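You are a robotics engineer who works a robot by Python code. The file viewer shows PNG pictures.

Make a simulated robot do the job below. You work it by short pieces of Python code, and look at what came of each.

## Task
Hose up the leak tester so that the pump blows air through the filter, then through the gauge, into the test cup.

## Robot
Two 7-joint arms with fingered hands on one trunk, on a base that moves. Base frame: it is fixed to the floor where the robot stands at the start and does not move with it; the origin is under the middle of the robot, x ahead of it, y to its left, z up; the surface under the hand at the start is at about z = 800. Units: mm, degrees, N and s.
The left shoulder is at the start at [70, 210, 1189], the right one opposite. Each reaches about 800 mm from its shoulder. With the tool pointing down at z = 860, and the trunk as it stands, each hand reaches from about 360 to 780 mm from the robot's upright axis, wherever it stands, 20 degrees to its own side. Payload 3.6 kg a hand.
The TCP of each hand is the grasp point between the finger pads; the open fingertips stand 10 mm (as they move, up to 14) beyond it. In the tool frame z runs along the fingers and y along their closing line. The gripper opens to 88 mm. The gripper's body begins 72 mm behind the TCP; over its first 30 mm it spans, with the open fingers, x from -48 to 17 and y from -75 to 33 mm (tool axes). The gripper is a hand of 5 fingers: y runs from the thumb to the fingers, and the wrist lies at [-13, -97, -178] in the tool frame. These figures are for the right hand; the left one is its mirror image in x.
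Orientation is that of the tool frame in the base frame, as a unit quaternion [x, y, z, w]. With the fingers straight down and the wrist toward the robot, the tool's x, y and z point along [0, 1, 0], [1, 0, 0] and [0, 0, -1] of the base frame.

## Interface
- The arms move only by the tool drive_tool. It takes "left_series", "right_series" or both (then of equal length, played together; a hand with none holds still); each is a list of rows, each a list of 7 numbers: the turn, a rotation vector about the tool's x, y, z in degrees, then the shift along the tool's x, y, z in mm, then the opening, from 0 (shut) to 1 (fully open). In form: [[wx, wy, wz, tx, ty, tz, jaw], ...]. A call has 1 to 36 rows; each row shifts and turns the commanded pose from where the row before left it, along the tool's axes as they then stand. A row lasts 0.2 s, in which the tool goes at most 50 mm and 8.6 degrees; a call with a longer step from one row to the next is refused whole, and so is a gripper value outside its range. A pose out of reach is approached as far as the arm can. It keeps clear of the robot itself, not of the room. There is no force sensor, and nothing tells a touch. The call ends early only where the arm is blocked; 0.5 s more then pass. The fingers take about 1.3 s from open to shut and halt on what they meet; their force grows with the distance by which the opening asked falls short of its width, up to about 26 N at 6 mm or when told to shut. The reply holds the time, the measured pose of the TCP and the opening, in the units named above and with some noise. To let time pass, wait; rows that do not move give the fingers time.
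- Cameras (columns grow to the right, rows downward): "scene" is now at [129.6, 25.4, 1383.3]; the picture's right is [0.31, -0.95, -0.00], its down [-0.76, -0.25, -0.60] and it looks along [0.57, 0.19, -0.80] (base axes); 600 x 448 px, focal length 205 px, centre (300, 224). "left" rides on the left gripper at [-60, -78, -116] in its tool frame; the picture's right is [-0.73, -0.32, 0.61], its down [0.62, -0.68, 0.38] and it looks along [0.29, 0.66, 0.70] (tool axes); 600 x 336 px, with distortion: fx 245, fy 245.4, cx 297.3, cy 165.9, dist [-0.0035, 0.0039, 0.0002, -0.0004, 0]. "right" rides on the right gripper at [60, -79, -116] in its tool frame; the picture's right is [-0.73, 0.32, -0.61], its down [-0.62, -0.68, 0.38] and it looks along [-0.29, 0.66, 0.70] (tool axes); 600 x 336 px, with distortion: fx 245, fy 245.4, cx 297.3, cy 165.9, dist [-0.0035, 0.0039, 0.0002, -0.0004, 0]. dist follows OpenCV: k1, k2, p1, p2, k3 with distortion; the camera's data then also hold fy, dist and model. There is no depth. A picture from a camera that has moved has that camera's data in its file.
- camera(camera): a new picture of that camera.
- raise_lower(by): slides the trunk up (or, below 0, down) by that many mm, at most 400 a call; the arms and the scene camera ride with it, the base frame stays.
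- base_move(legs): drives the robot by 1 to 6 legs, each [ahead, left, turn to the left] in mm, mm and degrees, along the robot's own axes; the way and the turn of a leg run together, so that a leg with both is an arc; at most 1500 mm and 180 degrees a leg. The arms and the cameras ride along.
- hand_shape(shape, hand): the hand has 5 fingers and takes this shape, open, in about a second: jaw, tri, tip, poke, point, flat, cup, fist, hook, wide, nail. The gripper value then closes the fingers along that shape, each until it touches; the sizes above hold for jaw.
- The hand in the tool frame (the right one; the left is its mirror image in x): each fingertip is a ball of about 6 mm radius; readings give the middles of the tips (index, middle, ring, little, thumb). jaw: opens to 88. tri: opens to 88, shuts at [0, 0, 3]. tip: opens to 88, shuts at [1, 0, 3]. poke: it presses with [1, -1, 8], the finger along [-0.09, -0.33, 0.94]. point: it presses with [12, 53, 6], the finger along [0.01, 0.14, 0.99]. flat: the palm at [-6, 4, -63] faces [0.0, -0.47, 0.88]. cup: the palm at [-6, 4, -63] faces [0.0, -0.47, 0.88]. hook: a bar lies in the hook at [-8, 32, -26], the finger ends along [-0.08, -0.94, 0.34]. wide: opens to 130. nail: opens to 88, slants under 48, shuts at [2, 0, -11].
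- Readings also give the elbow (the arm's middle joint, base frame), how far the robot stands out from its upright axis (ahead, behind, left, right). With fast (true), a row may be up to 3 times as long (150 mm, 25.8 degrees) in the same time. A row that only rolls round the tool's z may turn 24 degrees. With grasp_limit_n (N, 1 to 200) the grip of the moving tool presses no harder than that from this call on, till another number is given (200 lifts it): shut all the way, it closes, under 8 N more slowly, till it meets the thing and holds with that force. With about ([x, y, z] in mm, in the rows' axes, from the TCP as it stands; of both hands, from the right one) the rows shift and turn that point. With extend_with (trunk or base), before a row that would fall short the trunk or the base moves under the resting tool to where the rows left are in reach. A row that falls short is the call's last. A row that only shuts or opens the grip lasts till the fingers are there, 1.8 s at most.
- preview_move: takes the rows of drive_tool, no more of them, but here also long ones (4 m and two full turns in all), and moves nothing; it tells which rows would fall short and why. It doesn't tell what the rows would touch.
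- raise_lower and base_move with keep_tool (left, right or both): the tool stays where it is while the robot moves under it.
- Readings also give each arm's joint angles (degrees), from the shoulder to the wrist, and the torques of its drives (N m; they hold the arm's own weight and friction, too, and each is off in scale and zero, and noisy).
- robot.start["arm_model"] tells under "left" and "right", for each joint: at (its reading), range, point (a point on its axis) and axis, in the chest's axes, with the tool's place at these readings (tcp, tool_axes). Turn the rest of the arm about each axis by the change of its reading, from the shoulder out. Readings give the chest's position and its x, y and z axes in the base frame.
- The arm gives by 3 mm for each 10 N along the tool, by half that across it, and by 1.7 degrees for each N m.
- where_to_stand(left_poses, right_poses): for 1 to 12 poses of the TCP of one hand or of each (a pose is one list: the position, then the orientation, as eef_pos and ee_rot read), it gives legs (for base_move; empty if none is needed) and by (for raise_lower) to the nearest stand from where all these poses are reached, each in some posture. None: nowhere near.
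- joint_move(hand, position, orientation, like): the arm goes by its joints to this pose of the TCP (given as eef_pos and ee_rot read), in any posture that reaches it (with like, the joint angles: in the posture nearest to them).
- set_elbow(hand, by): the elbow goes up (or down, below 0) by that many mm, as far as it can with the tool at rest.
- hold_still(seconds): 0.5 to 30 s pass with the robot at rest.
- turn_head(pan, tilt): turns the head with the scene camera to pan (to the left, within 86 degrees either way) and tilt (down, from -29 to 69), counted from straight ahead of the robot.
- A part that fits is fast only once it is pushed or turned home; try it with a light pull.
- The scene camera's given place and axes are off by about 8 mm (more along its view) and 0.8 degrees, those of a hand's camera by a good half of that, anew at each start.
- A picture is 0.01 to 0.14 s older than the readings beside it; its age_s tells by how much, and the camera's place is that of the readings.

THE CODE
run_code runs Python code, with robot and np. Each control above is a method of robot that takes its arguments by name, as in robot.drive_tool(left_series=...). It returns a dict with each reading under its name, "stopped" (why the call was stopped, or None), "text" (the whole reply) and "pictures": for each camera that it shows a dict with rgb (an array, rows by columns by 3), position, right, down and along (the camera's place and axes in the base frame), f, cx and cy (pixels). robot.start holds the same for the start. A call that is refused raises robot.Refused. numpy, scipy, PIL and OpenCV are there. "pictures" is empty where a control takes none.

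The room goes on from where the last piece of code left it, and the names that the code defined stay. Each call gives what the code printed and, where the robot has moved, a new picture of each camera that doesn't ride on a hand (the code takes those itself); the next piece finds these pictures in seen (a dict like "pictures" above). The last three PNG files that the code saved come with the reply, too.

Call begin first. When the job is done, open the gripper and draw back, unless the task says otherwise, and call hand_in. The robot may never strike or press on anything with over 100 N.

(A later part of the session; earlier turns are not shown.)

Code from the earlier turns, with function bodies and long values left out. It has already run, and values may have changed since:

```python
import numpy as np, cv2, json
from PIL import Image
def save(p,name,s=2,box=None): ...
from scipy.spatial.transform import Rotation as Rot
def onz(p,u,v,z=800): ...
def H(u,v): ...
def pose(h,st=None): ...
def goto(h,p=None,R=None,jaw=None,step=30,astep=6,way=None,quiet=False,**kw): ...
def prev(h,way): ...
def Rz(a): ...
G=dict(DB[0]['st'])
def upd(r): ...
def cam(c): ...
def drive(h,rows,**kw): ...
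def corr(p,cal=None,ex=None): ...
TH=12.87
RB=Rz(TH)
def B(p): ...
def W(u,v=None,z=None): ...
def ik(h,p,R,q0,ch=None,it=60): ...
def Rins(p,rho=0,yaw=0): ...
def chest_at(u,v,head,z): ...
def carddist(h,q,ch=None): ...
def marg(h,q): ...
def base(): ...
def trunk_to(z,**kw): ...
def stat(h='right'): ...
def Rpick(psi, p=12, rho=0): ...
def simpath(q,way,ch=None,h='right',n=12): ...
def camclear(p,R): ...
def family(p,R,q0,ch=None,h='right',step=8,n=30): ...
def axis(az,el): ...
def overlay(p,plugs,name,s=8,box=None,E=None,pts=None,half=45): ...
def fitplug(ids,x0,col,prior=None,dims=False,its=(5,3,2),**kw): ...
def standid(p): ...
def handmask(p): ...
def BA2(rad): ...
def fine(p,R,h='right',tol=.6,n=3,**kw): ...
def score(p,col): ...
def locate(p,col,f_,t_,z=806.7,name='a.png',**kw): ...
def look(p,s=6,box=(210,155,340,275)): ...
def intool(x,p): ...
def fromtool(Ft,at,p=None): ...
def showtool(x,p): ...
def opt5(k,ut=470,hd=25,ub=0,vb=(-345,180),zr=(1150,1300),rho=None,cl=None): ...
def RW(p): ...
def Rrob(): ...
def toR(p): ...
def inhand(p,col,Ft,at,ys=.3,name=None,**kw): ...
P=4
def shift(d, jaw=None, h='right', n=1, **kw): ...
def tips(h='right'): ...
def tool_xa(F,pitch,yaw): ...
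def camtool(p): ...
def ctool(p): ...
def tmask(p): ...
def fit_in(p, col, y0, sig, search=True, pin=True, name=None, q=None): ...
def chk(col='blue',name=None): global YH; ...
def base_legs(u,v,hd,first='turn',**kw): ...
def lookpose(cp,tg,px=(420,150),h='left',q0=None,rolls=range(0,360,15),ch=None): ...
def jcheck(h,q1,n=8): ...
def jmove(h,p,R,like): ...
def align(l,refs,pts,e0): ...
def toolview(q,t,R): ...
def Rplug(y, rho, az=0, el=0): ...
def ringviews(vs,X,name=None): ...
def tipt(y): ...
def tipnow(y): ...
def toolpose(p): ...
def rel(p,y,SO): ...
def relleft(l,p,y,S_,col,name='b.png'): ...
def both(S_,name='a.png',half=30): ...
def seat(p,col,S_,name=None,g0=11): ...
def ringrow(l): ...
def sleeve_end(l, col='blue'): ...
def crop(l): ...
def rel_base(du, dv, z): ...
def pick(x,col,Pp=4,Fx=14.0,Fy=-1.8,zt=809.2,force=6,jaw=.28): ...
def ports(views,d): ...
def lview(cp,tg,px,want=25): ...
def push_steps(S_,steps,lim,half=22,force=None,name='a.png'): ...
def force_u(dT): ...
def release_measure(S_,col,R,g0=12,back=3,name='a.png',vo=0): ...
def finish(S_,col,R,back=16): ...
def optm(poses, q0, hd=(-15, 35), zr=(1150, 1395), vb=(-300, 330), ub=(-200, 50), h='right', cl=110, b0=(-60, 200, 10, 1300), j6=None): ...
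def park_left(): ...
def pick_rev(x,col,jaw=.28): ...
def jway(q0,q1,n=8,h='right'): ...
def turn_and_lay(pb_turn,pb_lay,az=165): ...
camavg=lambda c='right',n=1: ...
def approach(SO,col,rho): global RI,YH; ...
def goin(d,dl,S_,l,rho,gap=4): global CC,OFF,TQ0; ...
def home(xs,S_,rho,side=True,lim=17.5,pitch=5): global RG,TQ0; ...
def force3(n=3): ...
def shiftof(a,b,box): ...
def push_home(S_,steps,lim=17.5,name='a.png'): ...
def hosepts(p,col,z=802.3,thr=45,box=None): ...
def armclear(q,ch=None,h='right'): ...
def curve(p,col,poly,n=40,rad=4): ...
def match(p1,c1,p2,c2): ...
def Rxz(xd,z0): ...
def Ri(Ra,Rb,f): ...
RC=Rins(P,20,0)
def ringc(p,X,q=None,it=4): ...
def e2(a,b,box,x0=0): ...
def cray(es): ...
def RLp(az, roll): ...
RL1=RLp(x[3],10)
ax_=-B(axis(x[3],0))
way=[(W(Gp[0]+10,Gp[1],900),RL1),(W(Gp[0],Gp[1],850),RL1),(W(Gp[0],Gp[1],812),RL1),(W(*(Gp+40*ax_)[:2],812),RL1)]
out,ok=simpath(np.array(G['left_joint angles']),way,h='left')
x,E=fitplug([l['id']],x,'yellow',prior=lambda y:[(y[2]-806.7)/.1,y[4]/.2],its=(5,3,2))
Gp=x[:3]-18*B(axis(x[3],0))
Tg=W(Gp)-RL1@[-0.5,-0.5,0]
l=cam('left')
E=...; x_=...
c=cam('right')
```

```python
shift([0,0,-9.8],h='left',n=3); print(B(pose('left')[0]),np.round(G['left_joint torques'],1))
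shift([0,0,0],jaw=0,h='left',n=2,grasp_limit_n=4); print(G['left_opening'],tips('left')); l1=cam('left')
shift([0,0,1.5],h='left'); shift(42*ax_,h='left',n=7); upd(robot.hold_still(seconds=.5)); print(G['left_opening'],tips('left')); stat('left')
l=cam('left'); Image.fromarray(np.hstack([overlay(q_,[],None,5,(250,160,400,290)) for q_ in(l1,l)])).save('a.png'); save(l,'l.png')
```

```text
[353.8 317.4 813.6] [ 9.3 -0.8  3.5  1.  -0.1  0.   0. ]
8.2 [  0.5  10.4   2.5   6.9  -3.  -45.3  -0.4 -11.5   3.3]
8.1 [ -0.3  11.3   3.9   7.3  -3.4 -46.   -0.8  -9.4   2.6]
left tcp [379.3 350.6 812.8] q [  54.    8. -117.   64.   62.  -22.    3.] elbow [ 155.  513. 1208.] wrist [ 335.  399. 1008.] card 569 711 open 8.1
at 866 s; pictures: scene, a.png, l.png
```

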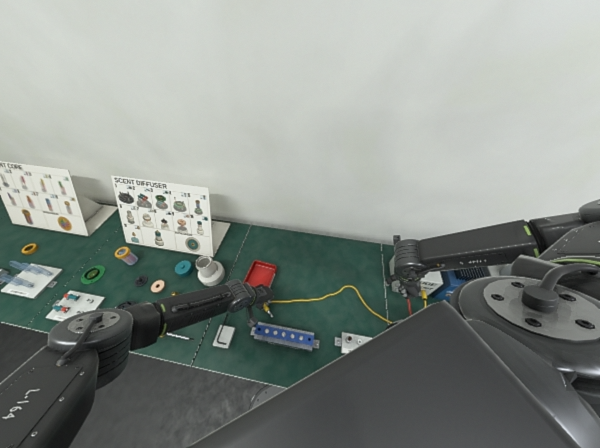

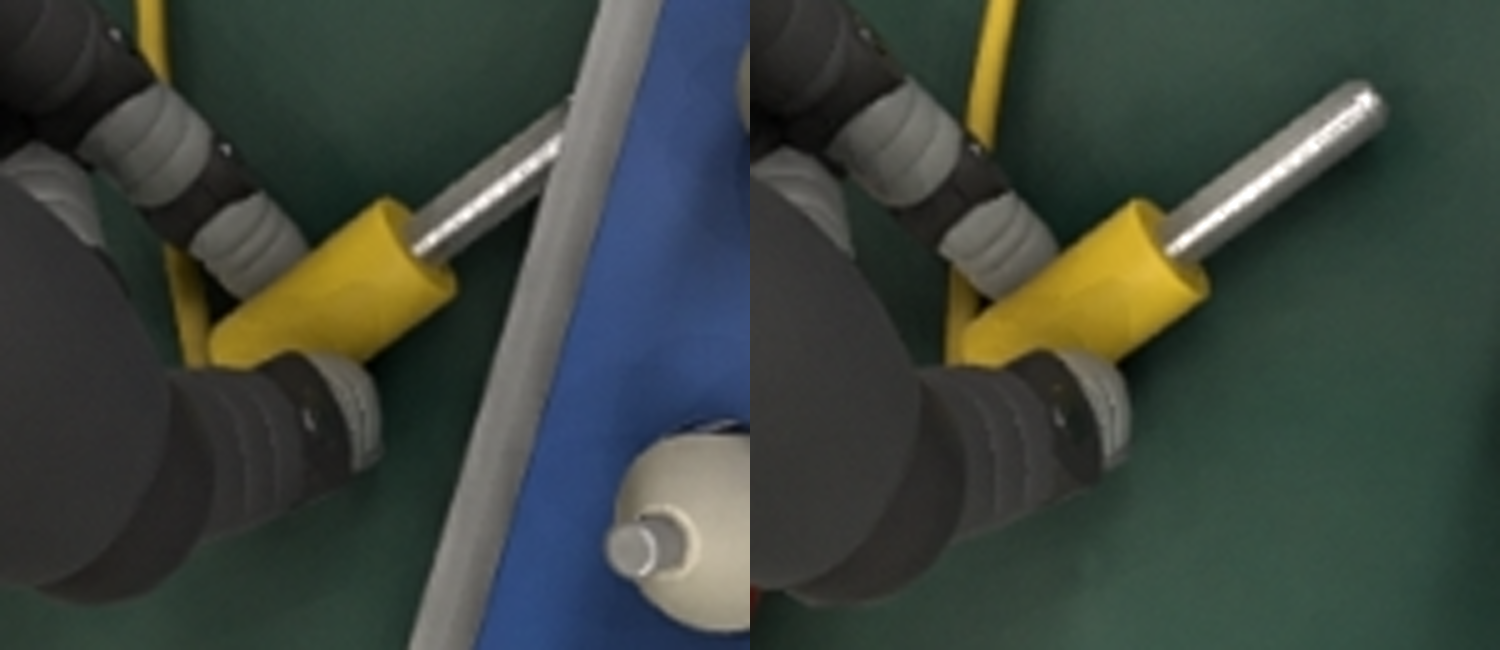

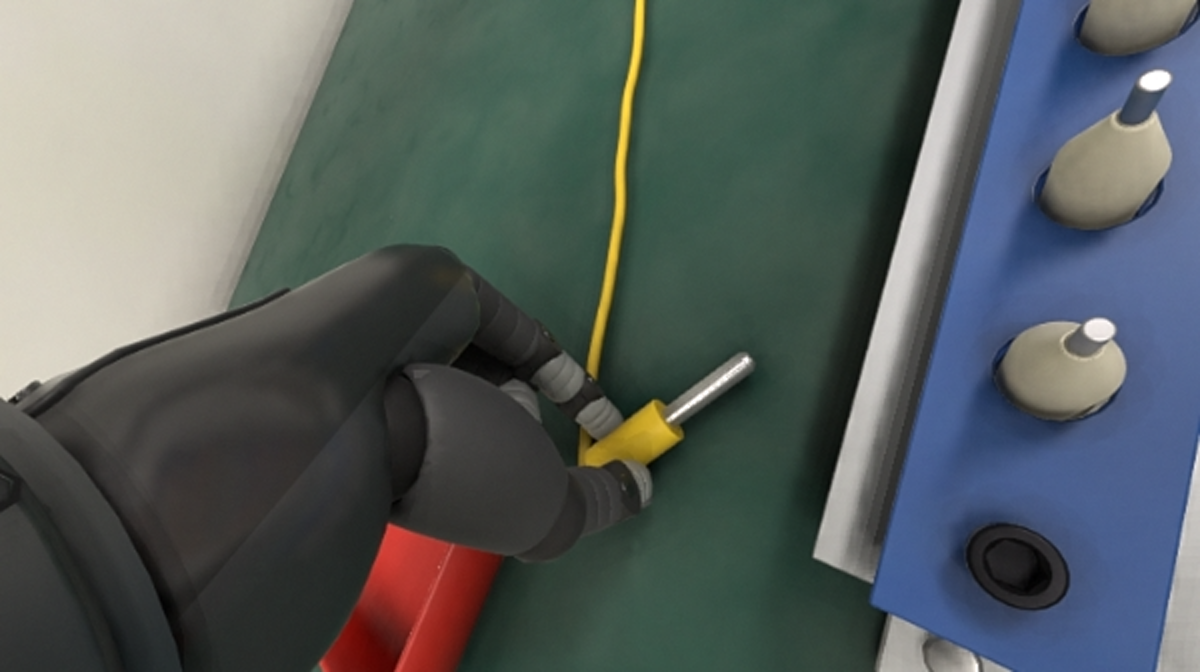

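```python
p_,R_=pose('left'); R2_=Rz(-20)@R_; t=prev('left',[(p_,R2_)]); print(t[:30]); assert 'every row' in t
rv=Rot.from_matrix(R_.T@R2_).as_rotvec(degrees=True); drive('left',[[*map(float,rv/5),0,0,0,0]]*5)
shift([0,0,0],jaw=.26,h='left',n=2); shift([0,0,60],h='left',n=6); upd(robot.hold_still(seconds=2)); stat('left')
l=cam('left'); save(l,'l.png')
```

```text
every row is in reach
left fin
left tcp [378.5 350.4 872.7] q [  63.   12. -117.   75.   83.  -29.  -28.] elbow [ 165.  543. 1246.] wrist [ 354.  410. 1066.] card 580 725 open 21.5
at 874 s; pictures: scene, l.png
```

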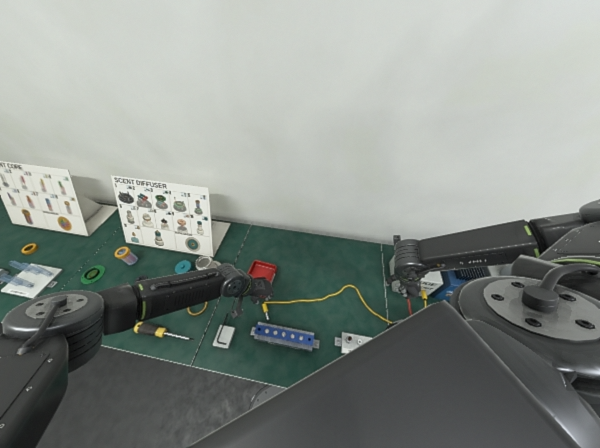

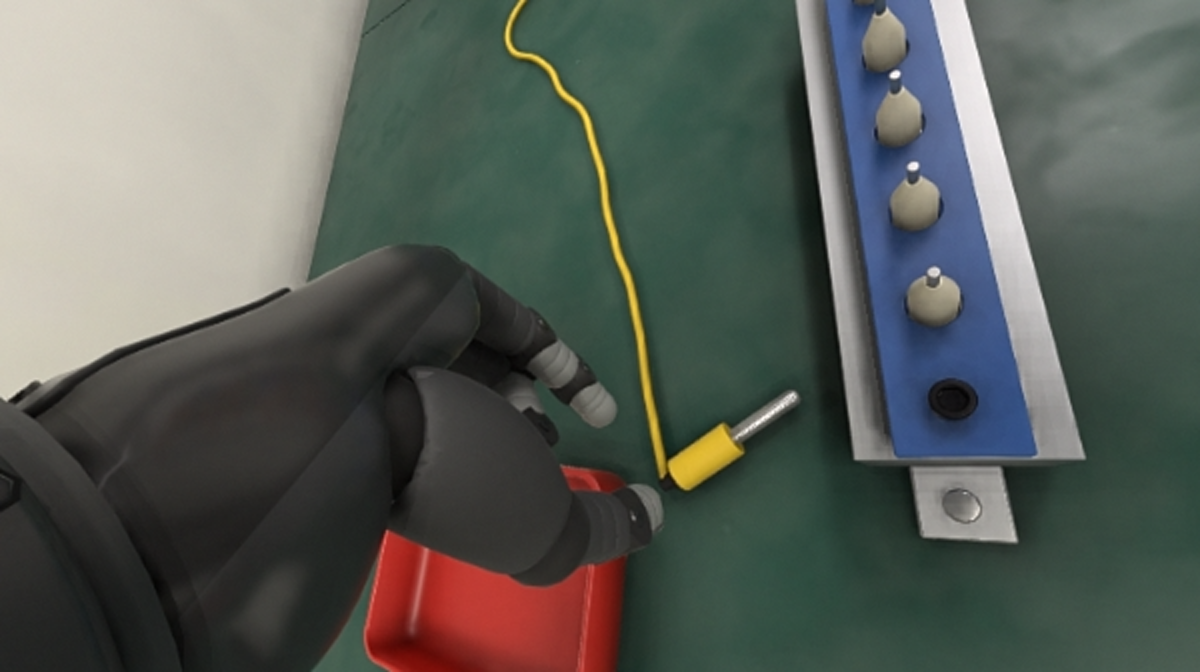

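```python
x,E=fitplug([l['id']],[363,340,806.7,-147,0],'yellow',prior=lambda y:[(y[2]-806.7)/.1,y[4]/.2],its=(6,3,2)); print(x)
shift([0,0,90],h='left',n=3); upd(robot.hand_shape(shape='jaw',hand='left')); shift([0,0,0],jaw=.1,h='left'); park_left()
c_=(x[:3]-14*B(axis(x[3],0)))[:2]
for hdr in[(15,25),(25,35)]:
    xx,ok=optm([(np.r_[c_,809.],Rpick(x[3],P)),(np.r_[c_,809.]+[20,-40,90],Rpick(-80,P,30)),(np.array([440,150,950.]),Rpick(0,P,20))],[np.array([50,20,-106,50,-60,54,80.]),np.array([55,25,-110,60,-80,55,60.]),np.array([70,40,-120,90,-110,60,20.])],b0=(-80,280,25,1360),ub=(-250,50),hd=hdr)
for bs in [(-60,240,20,1360),(-70,255,28,1360),(-90,275,28,1360),(-40,222,25,1350)]:
    ch=chest_at(bs[0],bs[1],TH+bs[2],bs[3]); f=family(W(*c_,809),Rpick(x[3],P),[50,16,-101,44,-56,51,76],ch); f.sort(key=lambda q:-marg('right',q))
    print(bs,[(q.round(),round(marg('right',q))) for q in f[:1]])
print({k:v for k,v in G.items() if 'head' in k})
upd(robot.turn_head(pan=80,tilt=35)); s=cam('scene'); save(s,'s.png')
```

```text
fit [ 362.6  340.1  806.7 -148.5   -0. ] n [61] med res 0.15
[ 362.6  340.1  806.7 -148.5   -0. ]
left tcp [ 270.3  581.6 1195.5] q [ 83.  81. -97. 115. 127. -34. -12.] elbow [-142.  647. 1384.] wrist [ 142.  677. 1320.] card 907 731 open 9.7
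ok marg 20 base [-125.  330.   25. 1395.] [array([ 46.,  18., -92.,  22., -48.,  60.,  63.]), array([  71.,   36., -118.,   81.,  -96.,   55.,   66.]), array([  81.,   59., -127.,   91., -109.,   61.,  -20.])]
ok marg 23 base [-156.  330.   35. 1395.] [array([ 46.,  29., -99.,  25., -33.,  58.,  58.]), array([  70.,   49., -118.,   82.,  -94.,   52.,   64.]), array([  79.,   72., -124.,   90., -109.,   58.,  -23.])]
(-60, 240, 20, 1360) [(array([  55.,   15., -107.,   49.,  -51.,   44.,   86.]), 37)]
(-70, 255, 28, 1360) [(array([  54.,   29., -106.,   60.,  -50.,   39.,   87.]), 41)]
(-90, 275, 28, 1360) [(array([  54.,   31., -104.,   56.,  -48.,   43.,   82.]), 38)]
(-40, 222, 25, 1350) [(array([  55.,   24., -105.,   62.,  -59.,   38.,   97.]), 42)]
{'robot x, y, heading': [-5.6, 154.5, 47.7], 'head pan, tilt': [-25.0, 49.9]}
at 885 s; pictures: scene, s.png
```

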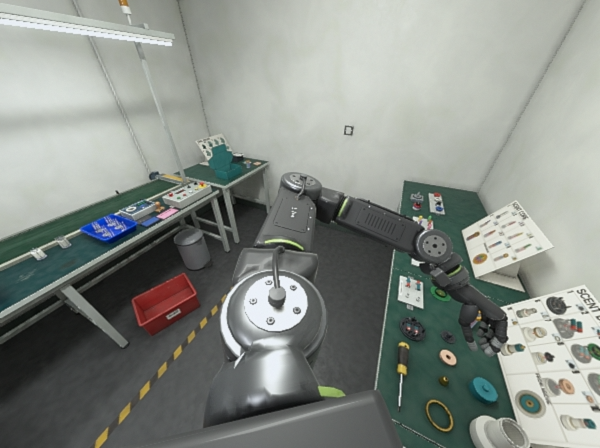

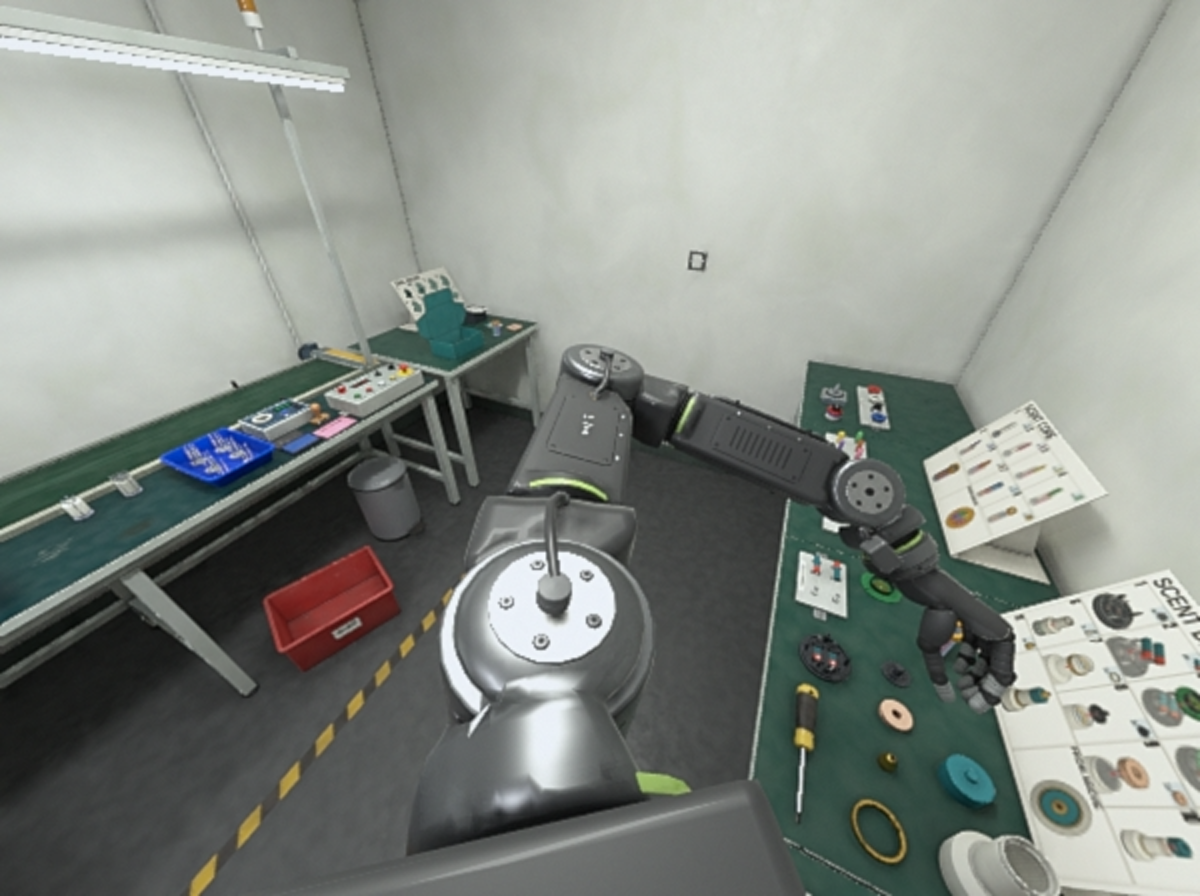

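```python
upd(robot.turn_head(pan=-25,tilt=50))
goto('right',W(480,40,960),RC,step=25,quiet=True)
base_legs(-50,175,22,first='move',keep_tool='right'); base_legs(-60,240,22,keep_tool='right'); trunk_to(1360,keep_tool='right'); stat()
q0=np.array(G['right_joint angles'])
way=[(W(460,150,950),Rpick(-10,P,25)),(W(425,260,925),Rpick(-60,P,32)),(W(395,325,900),Rpick(-105,P,25)),(W(*c_,868),Rpick(x[3],P,0))]
out,ok=simpath(q0,way); print(ok,[(q.round(),round(marg('right',q))) for q in out[11::12]]); t=prev('right',way); print(t[:40]); assert 'every row' in t
goto('right',way=way,step=25,astep=6,quiet=True); upd(robot.hold_still(seconds=.5)); stat(); a=cam('right'); save(a,'a.png')
```

```text
base [-50.  171.2  22. ] None t 893.1
base [-61.  242.3  22.1] None t 895.6
chest [-108.7, 221.7, 1359.8] None
right tcp [478.2  37.3 959.9] q [  72.   69. -106.  103. -117.   74.  -23.] elbow [ 307. -138. 1311.] wrist [ 452.   67. 1160.] card 214 247 open 24.3
True [(array([  70.,   55., -103.,  102., -113.,   76.,   -1.]), 5), (array([  62.,   37.,  -95.,   96., -113.,   77.,   58.]), 4), (array([  56.,   23.,  -87.,   78., -107.,   76.,   95.]), 5), (array([ 42.,  26., -71.,  70., -90.,  58., 108.]), 23)]
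every row is in reach
right fingertips a
right tcp [375.7 347.6 867.2] q [ 51.  28. -87.  71. -78.  50. 107.] elbow [ 335.   43. 1182.] wrist [ 445.  276. 1045.] card 241 241 open 24.5
at 905 s; pictures: scene, a.png
```

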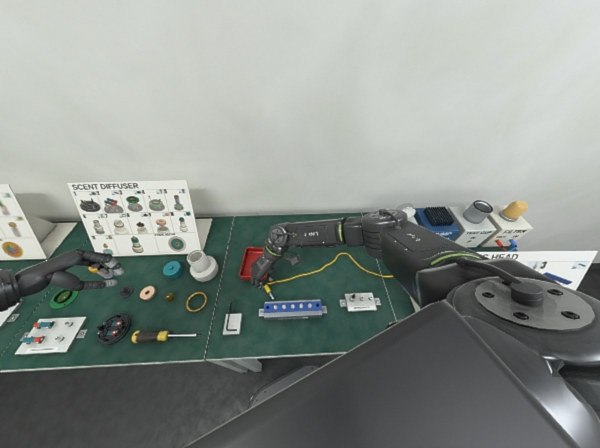

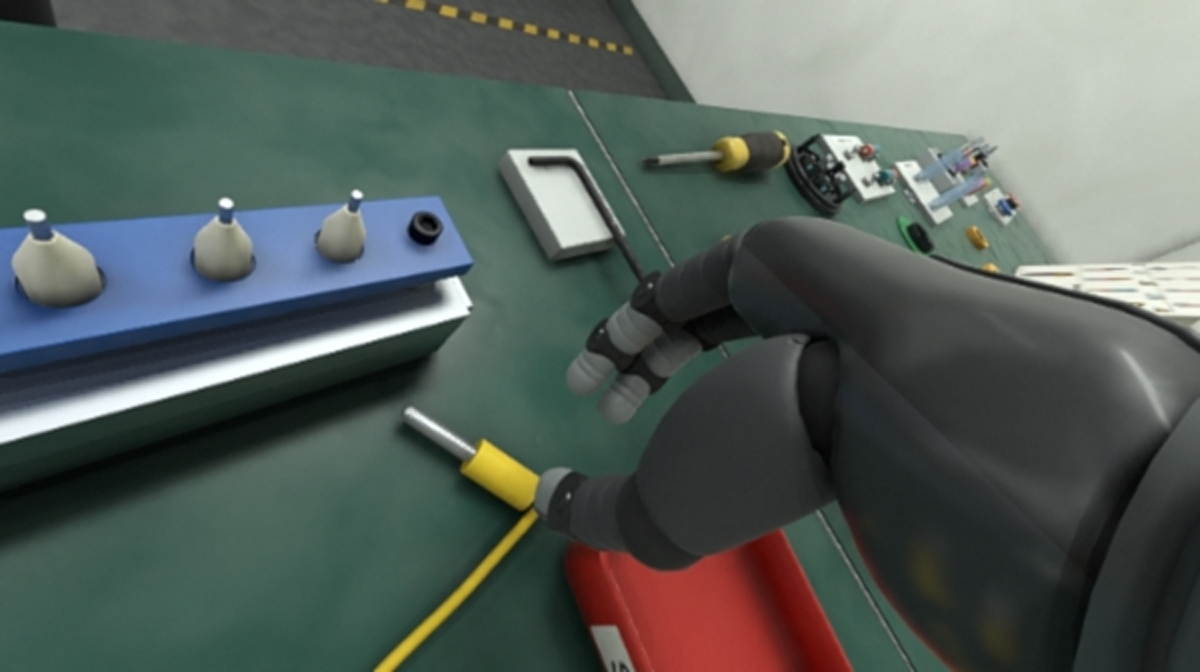

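```python
x=locate(a,'yellow',H(472,457),H(406,411),name=None); print('tray corner',B(onz(corr(a),*H(568,555),822)))
T=x[:3]-14*B(axis(x[3],0)); t=prev('right',[(W(T[0],T[1],830),Rpick(x[3],P)),(W(T[0],T[1],808),Rpick(x[3],P))]); print(t[:40]); assert 'every row' in t
YH=pick(x,'yellow',Fy=-1.2); stat(); c=cam('right'); save(c,'b.png')
```

```text
fit [ 364.7  341.   806.7 -148.9    0. ] n [58] med res 0.08
tray corner [411.3 348.8 822. ]
every row is in reach
right fingertips a
right tcp [376.6 347.2 816. ] q [ 46.  22. -85.  56. -75.  50.  96.] elbow [ 317.   72. 1157.] wrist [447. 276. 994.] card 259 259 open 24.5
sd 0
fit [ 363.6  341.8  806.7 -148.8    0. ] n [44] med res 0.18
F in tool [12.6  1.5 10.6] yaw -0.2 tcp z 816.3
down [376.3 351.1 809.5] [10.9  0.2  4.2  1.5  0.2 -0.1 -0.1] [ 9.1  0.8  3.6  0.6 -0.1 -0.2 -0.1]
9.9 [  6.6  10.7   2.6  -6.6   9.7   3.1  -0.7 -12.1   3.2]
F [14.9 -0.7  4.5] pitch 4.1 yaw 2.3 tip [44.8  0.5  6.6] n 38 res 0.09
tcp z 810.2
F [14.8 -0.5  4.5] pitch 4.1 yaw 4.6 tip [44.7  1.9  6.7] n 39 res 0.32
right tcp [376.6 350.5 819.7] q [ 47.  22. -86.  57. -75.  50.  97.] elbow [ 318.   72. 1158.] wrist [447. 280. 997.] card 260 260 open 9.7
at 912 s; pictures: scene, a.png, b.png
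```

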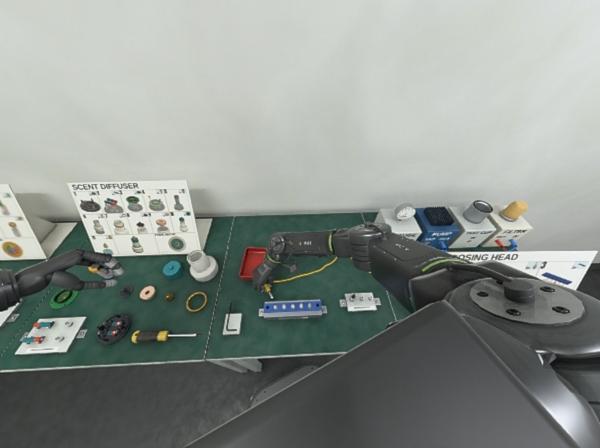

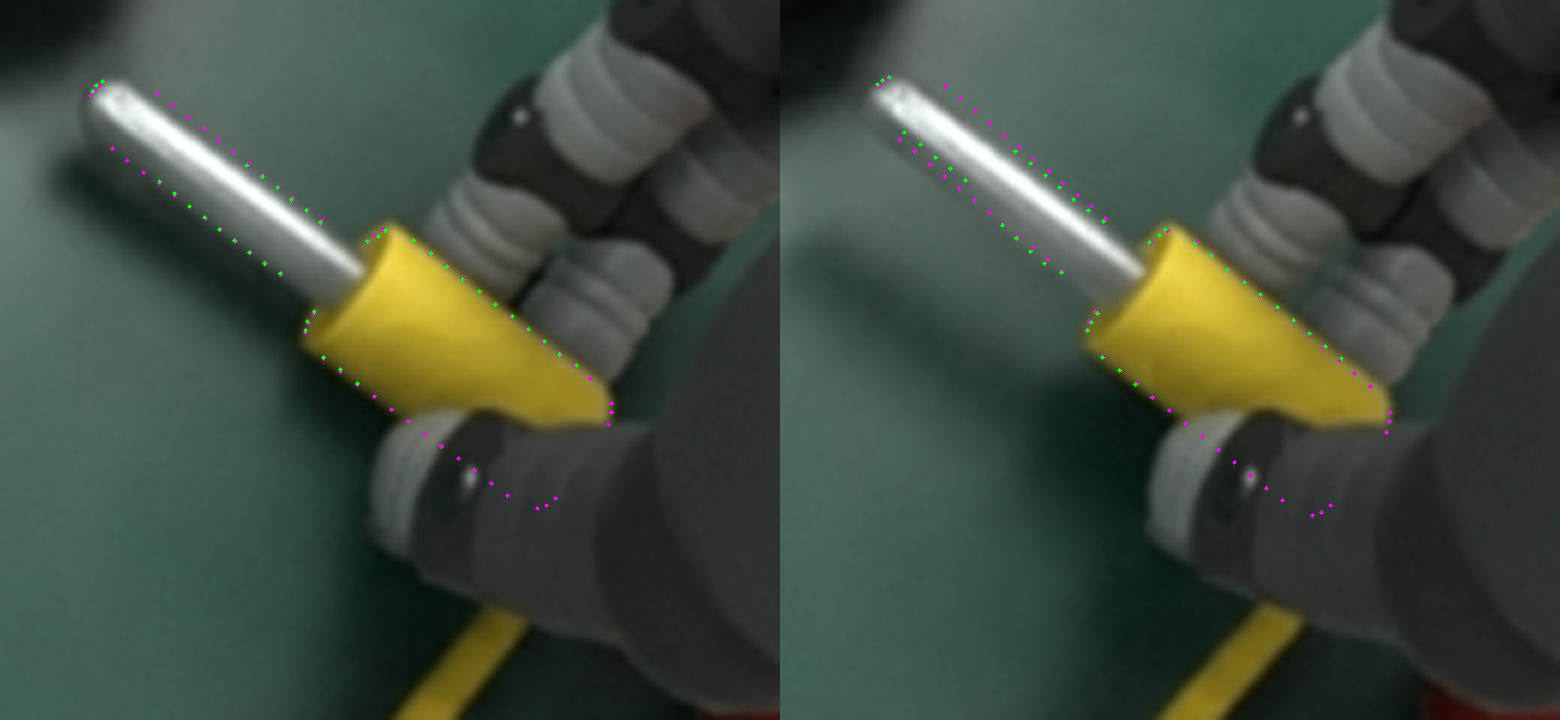

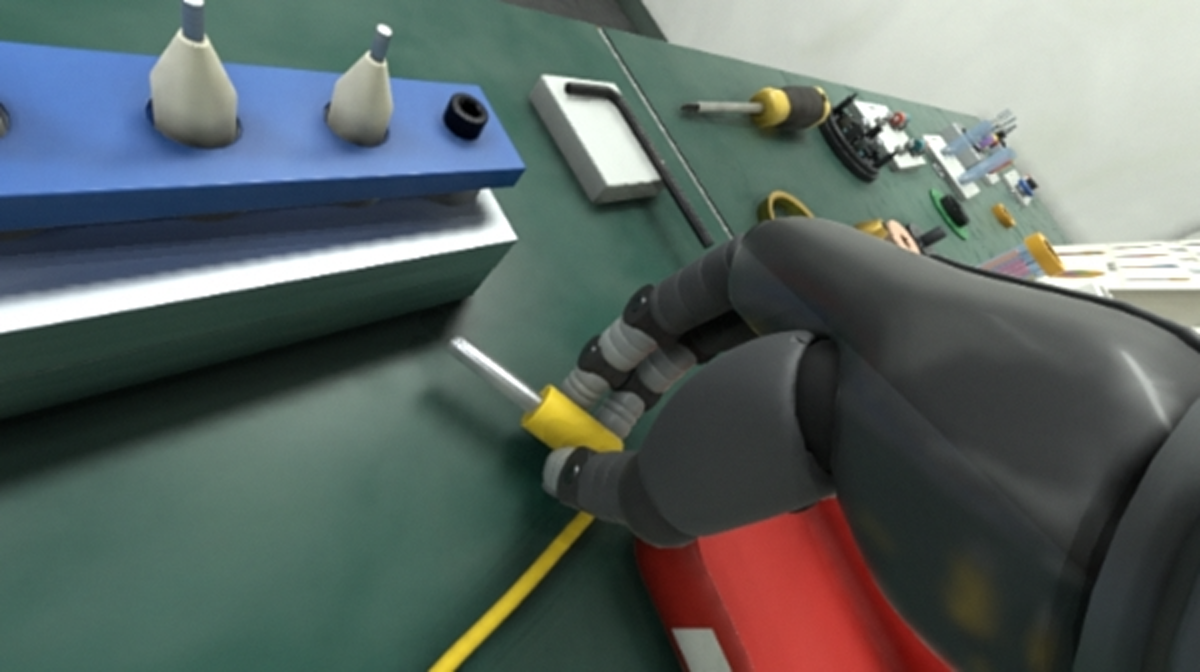

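```python
way=[(W(380,345,870),Rpick(-148,P,3)),(W(395,310,925),Rpick(-135,P,15)),(W(410,270,955),Rpick(-100,P,30)),(W(430,215,970),Rpick(-55,P,32)),(W(460,130,975),Rpick(-10,P,25)),(W(470,60,975),RC)]
t=prev('right',way); print(t[:200]); assert 'every row' in t
goto('right',way=way,step=15,astep=5,quiet=True); upd(robot.hold_still(seconds=.5)); stat(); p,y,im=chk('yellow'); save(p,'a.png'); l=cam('left'); save(l,'l.png'); s=cam('scene'); save(s,'s.png',5,(260,190,460,340))
```

```text
every row is in reach
right fingertips at the last pose, as now bent (base frame): [[454.0, 156.0, 970.0], [440.0, 153.0, 969.0], [424.0, 143.0, 1027.0], [414.0, 140.0, 1031.0], [443.0, 175.0, 977.0]]
right tcp [468.9  59.5 975.7] q [  90.   65. -124.  107. -111.   72.  -17.] elbow [ 324. -124. 1338.] wrist [ 444.   87. 1175.] card 242 274 open 9.3
t 922.1 open 9.3 [  7.4   9.9   4.8  -7.9   9.4   2.6   0.  -12.4   2.4] F [14.6 -2.3  4.7] pitch 4.1 yaw -1.4 tip [44.5 -3.   6.8] n 45 res 0.16
at 922 s; pictures: scene, a.png, l.png, s.png
```

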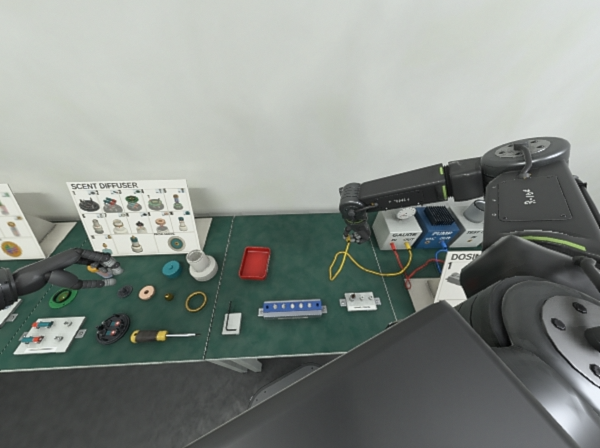

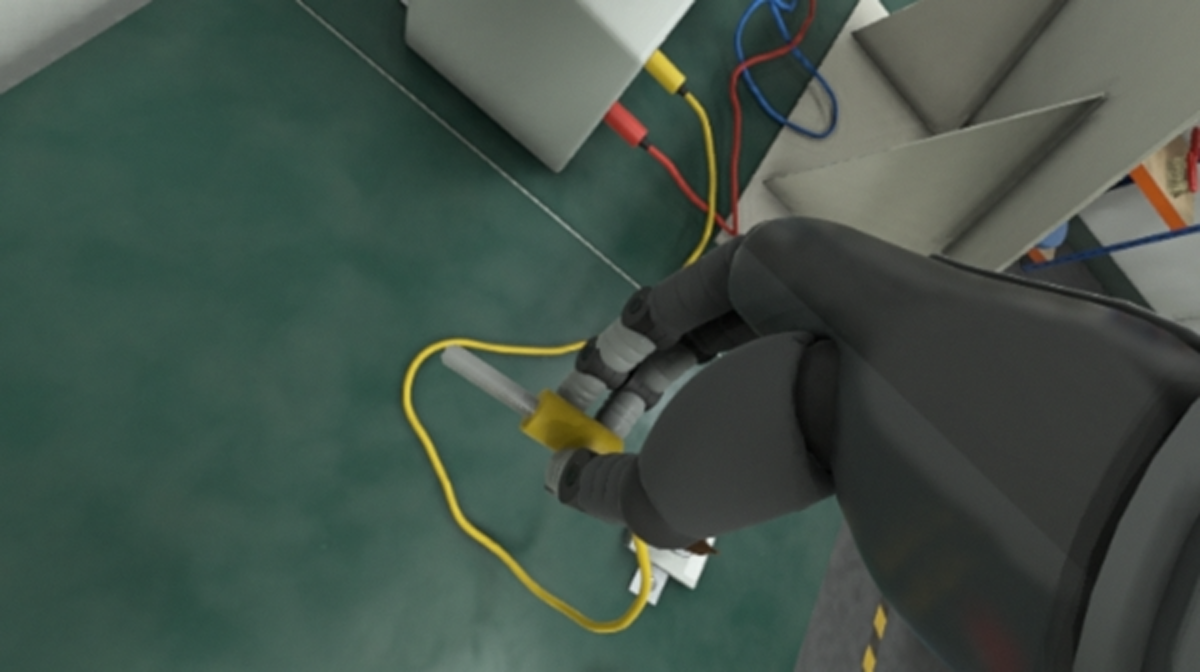

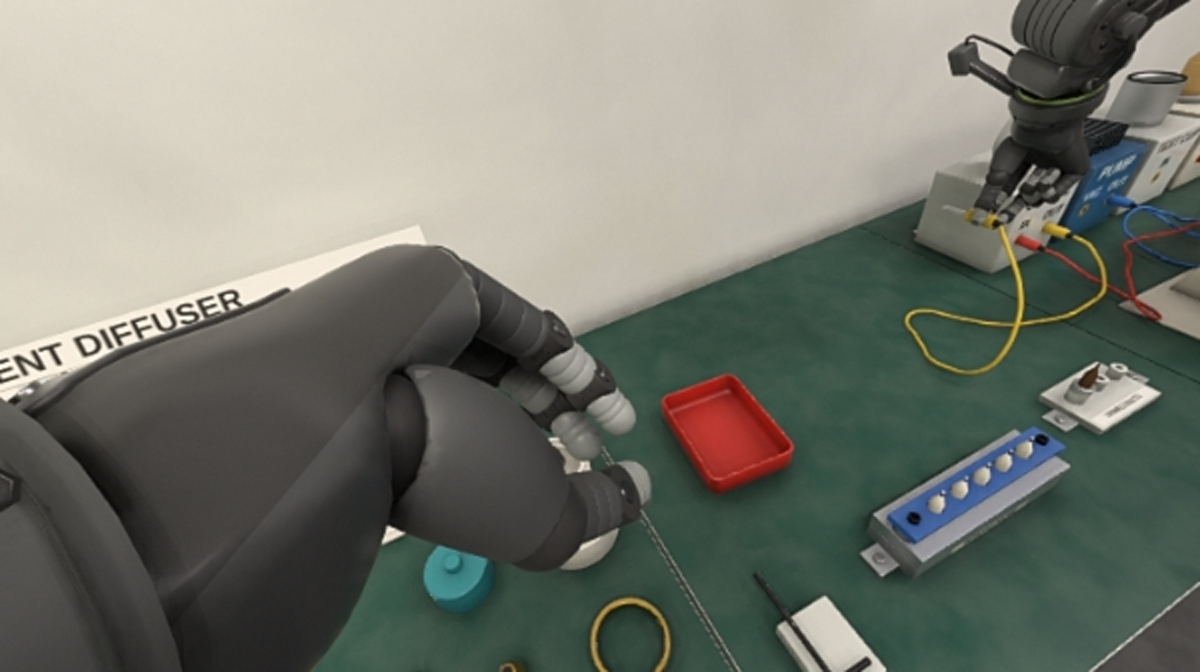

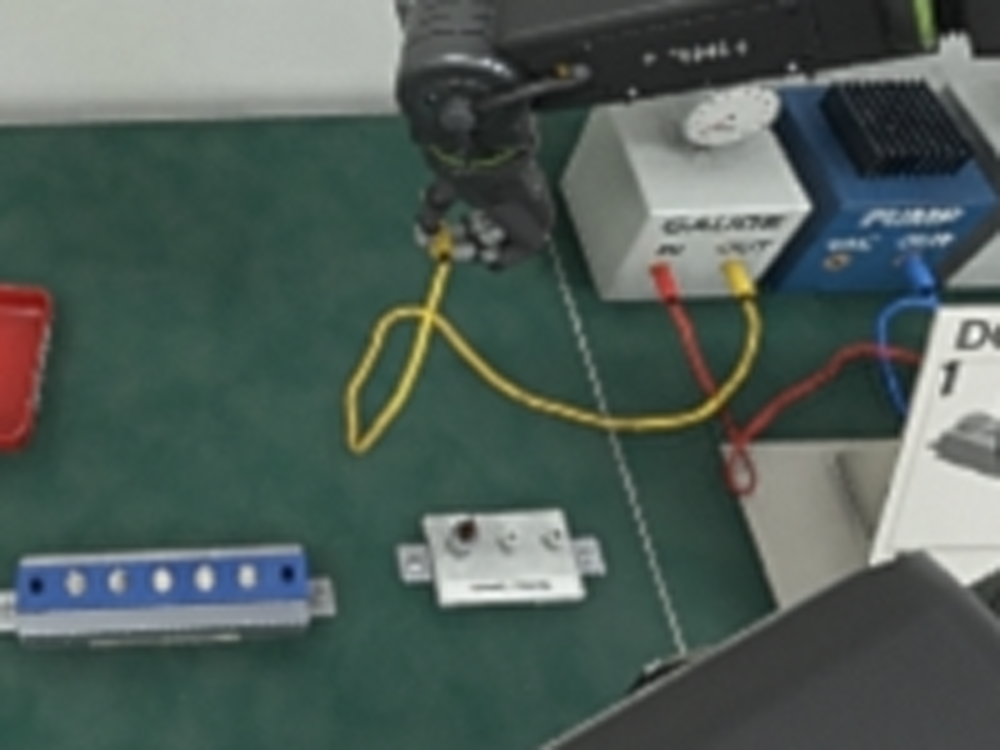

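```python
trunk_to(1395,keep_tool='right'); goto('right',W(465,-20,975),RC,step=20,quiet=True)
base_legs(-45,165,25,first='move',keep_tool='right'); base_legs(46,135,25,keep_tool='right'); stat()
goto('right',W(460,base()[1]-165,975),RC,step=20,quiet=True); stat()
base_legs(48,-30,25); p,y,im=chk('yellow'); stat()
base_legs(48,-187,25); p,y,im=chk('yellow'); stat(); l=cam('left'); save(l,'l.png'); save(p,'a.png')
```

```text
chest [-108.8, 222.3, 1395.7] None
base [-45.8 160.2  25. ] None t 928.8
base [ 49.1 135.6  24.8] None t 931.5
right tcp [466.  -19.7 977. ] q [  73.   69. -121.  124. -129.   74.    6.] elbow [ 427. -226. 1348.] wrist [ 439.    9. 1175.] card 209 289 open 8.2
right tcp [460.3 -29.1 972.1] q [  72.   71. -122.  125. -130.   73.    6.] elbow [ 421. -235. 1349.] wrist [ 434.   -2. 1172.] card 200 288 open 8.1
base [ 42.7 -32.4  24.9] None t 935.3
t 935.3 open 8.1 [  7.4   9.9   4.8  -7.9   9.4   2.6  -0.1 -12.    3.3] F [15.1 -2.8  4.6] pitch 4.1 yaw -2.0 tip [45.  -3.8  6.8] n 40 res 0.23
right tcp [ 458.  -193.9  972.3] q [  72.   71. -122.  125. -130.   73.    6.] elbow [ 419. -398. 1350.] wrist [ 432. -165. 1173.] card 132 290 open 8.1
base [  50.8 -187.3   24.9] None t 937.5
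t 937.5 open 8.1 [  7.4   9.9   4.8  -7.9   9.4   2.6  -0.1 -12.    3.3] F [15.  -3.   4.4] pitch 4.2 yaw -2.0 tip [44.9 -4.   6.5] n 40 res 0.34
right tcp [ 463.6 -348.4  972.8] q [  72.   71. -122.  125. -130.   73.    6.] elbow [ 423. -552. 1350.] wrist [ 437. -319. 1173.] card 138 292 open 8.1
at 938 s; pictures: scene, l.png, a.png
```

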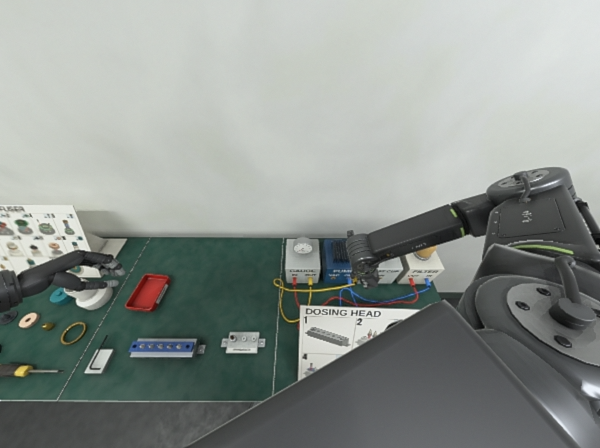

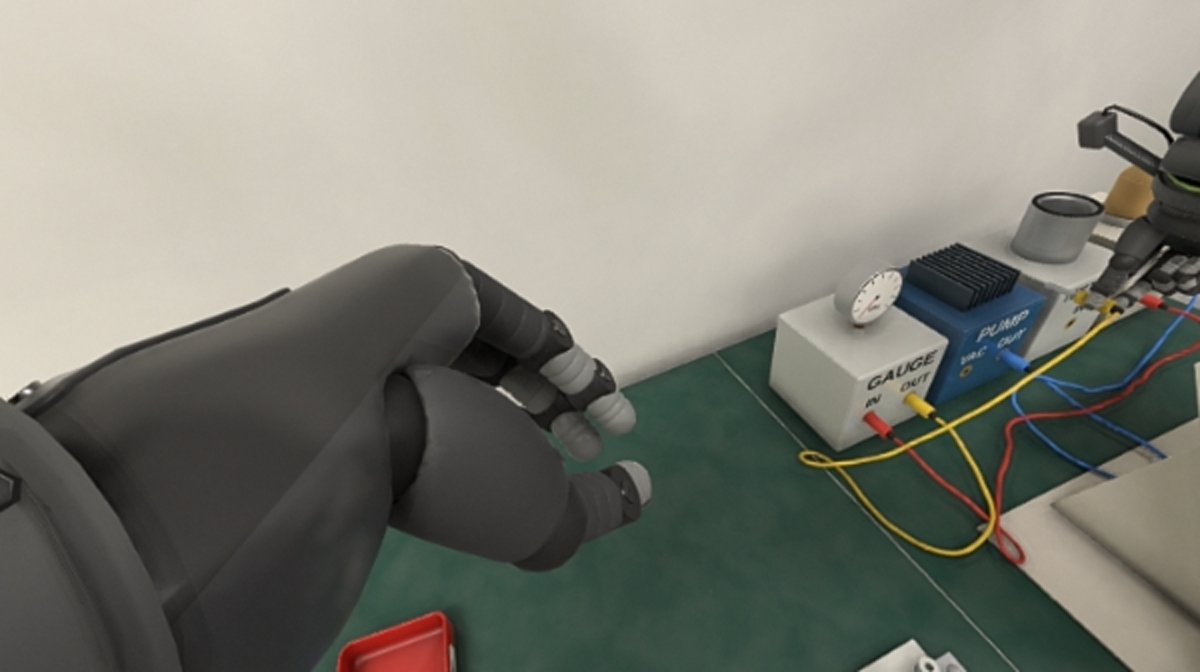

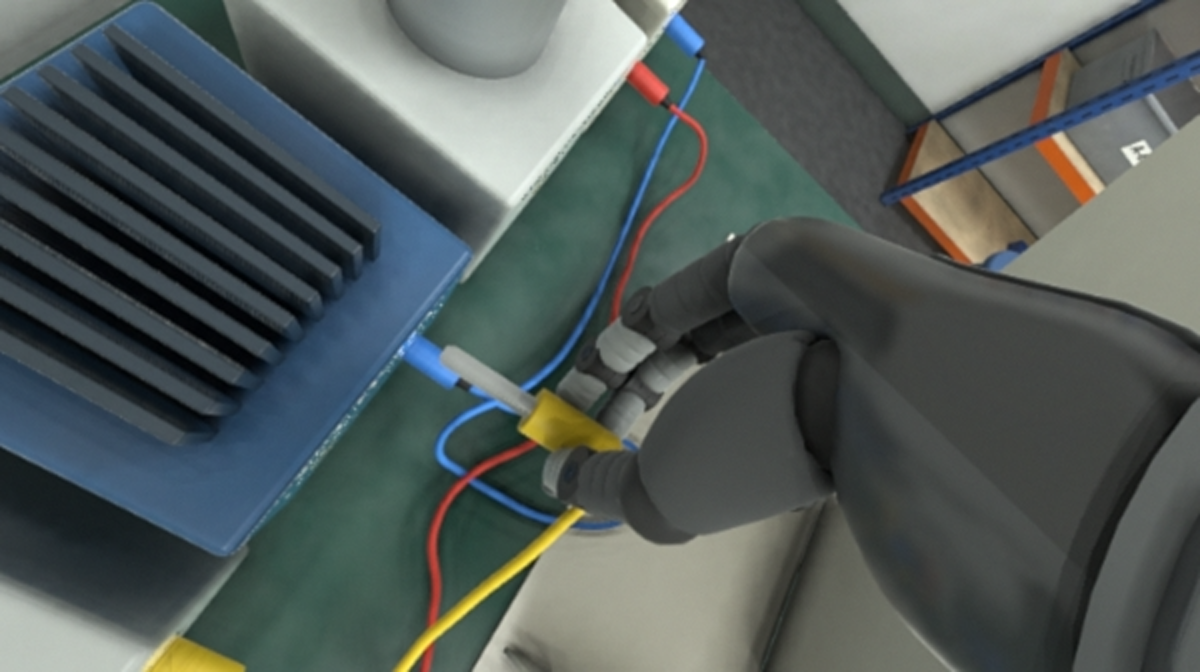

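```python
views=[]
for pb,ro in [((442,-395,950),20),((440,-440,938),14),((440,-490,930),8)]:
    R_=Rins(P,ro); t=prev('right',[(W(*pb),R_)]); assert 'every row' in t,t
    goto('right',W(*pb),R_,step=20,quiet=True); upd(robot.hold_still(seconds=.5)); stat(); views.append(cam('right'))
out=ports(views,dict(cIN=-478)); save(views[-1],'b.png')
SO=out['cIN'].copy(); p,y,im=chk('yellow'); q0=np.array(G['right_joint angles'])
for rho in (0,4,7,10,14):
    R_=Rplug(y,rho); o=[]
    for du in(-27,0,20):
        p_=W(SO+[du,0,0])-R_@tipt(y); q=ik('right',p_,R_,q0); o.append((round(camclear(p_,R_)),round(marg('right',q)),round(carddist('right',q)[0])))
    print(rho,o,'home',round(camclear(W(SO+[-29,0,0]),Rplug([0,0,0,5,0],rho))))
```

```text
right tcp [ 442.1 -395.   949.6] q [  67.   77. -125.  124. -138.   67.    5.] elbow [ 396. -577. 1351.] wrist [ 414. -366. 1149.] card 106 287 open 8.1
right tcp [ 440.  -439.9  938.9] q [  65.   79. -126.  121. -140.   69.    3.] elbow [ 388. -584. 1351.] wrist [ 413. -389. 1134.] card 95 286 open 8.1
right tcp [ 439.6 -490.2  930. ] q [  63.   81. -127.  117. -142.   69.    0.] elbow [ 379. -592. 1354.] wrist [ 414. -420. 1119.] card 88 287 open 8.1
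cIN [ 519.3 -477.7  853. ] [0.6 1.  0.8] cIN on z [ 520.1 -478.9  520.2 -480.   519.2 -478. ]
t 942.8 open 8.1 [  7.4   9.9   4.8  -7.9   9.4   2.6  -0.1 -12.    3.3] F [15.  -3.2  4.3] pitch 4.3 yaw -2.1 tip [44.8 -4.3  6.6] n 43 res 0.18
0 [(31, 12, 84), (13, 14, 107), (4, 15, 124)] home 3
4 [(37, 17, 83), (19, 18, 107), (13, 19, 124)] home 8
7 [(41, 18, 83), (25, 19, 107), (21, 20, 124)] home 16
10 [(42, 18, 83), (24, 19, 107), (15, 20, 124)] home 24
14 [(37, 18, 83), (17, 19, 107), (7, 20, 125)] home 16
at 943 s; pictures: scene, a.png, b.png
```

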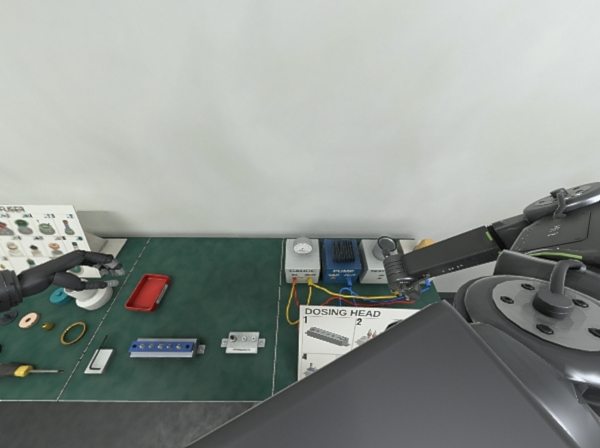

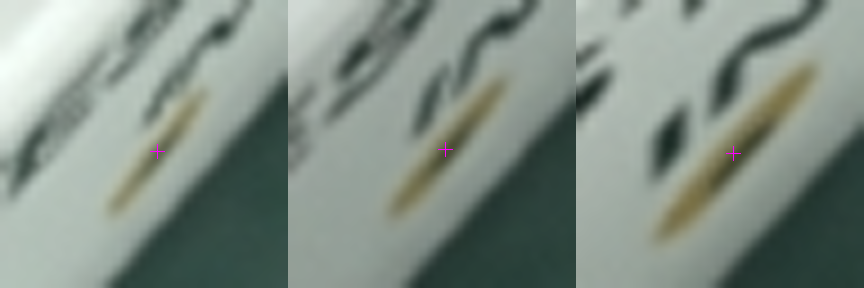

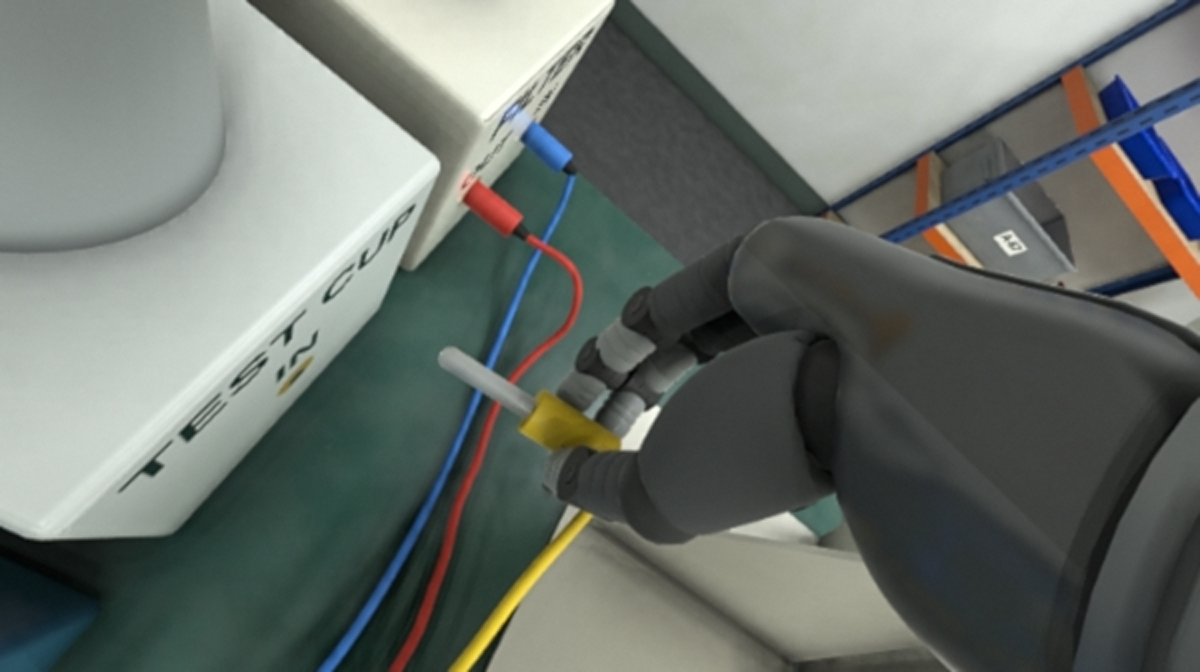

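```python
RHO=8; approach(SO,'yellow',RHO)
ok=lview([420,-60,1065],SO,(490,170)) or lview([420,0,1080],SO,(460,170)); print(ok)
l=cam('left'); p,y,im=chk('yellow'); d,S_=rel(p,y,SO); dl=relleft(l,p,y,S_,'yellow'); save(p,'a.png'); save(l,'l.png')
```

```text
t 942.8 open 8.1 [  7.4   9.9   4.8  -7.9   9.4   2.6  -0.1 -12.    3.3] F [14.9 -3.1  4.4] pitch 4.3 yaw -2.1 tip [44.8 -4.2  6.7] n 43 res 0.17
right tcp [ 447.5 -482.5  851.6] q [  54.   66. -126.  100. -140.   61.    8.] elbow [ 413. -543. 1300.] wrist [ 423. -410. 1040.] card 81 243 open 8.0
42 clear 34 [ 445.3 -119.6  927.4] every row is in reach
left fingertips at the last pose, as n
left tcp [ 447.5 -119.2  927.4] q [  61.   15. -119.   78.   87.   -4.   68.] elbow [ 235.  195. 1241.] wrist [ 383.   29. 1051.] card 203 419 open 9.7
True
t 948.4 open 8.3 [  7.8  10.2   3.8  -7.2   9.2   2.4   0.3 -11.5   3. ] F [15.3 -3.   4.4] pitch 4.5 yaw -2.0 tip [45.2 -4.   6.8] n 45 res 0.17
socket [ 519.2 -477.9  849.4] tip [ 494.  -481.   848.3] d [25.1  3.   1.1] axis az -0.1 el -0.1
left: off [ 2.7 -2.4] plug higher than thought by -6.5, ahead by 1.0 31
at 948 s; pictures: scene, b.png, a.png, l.png
```

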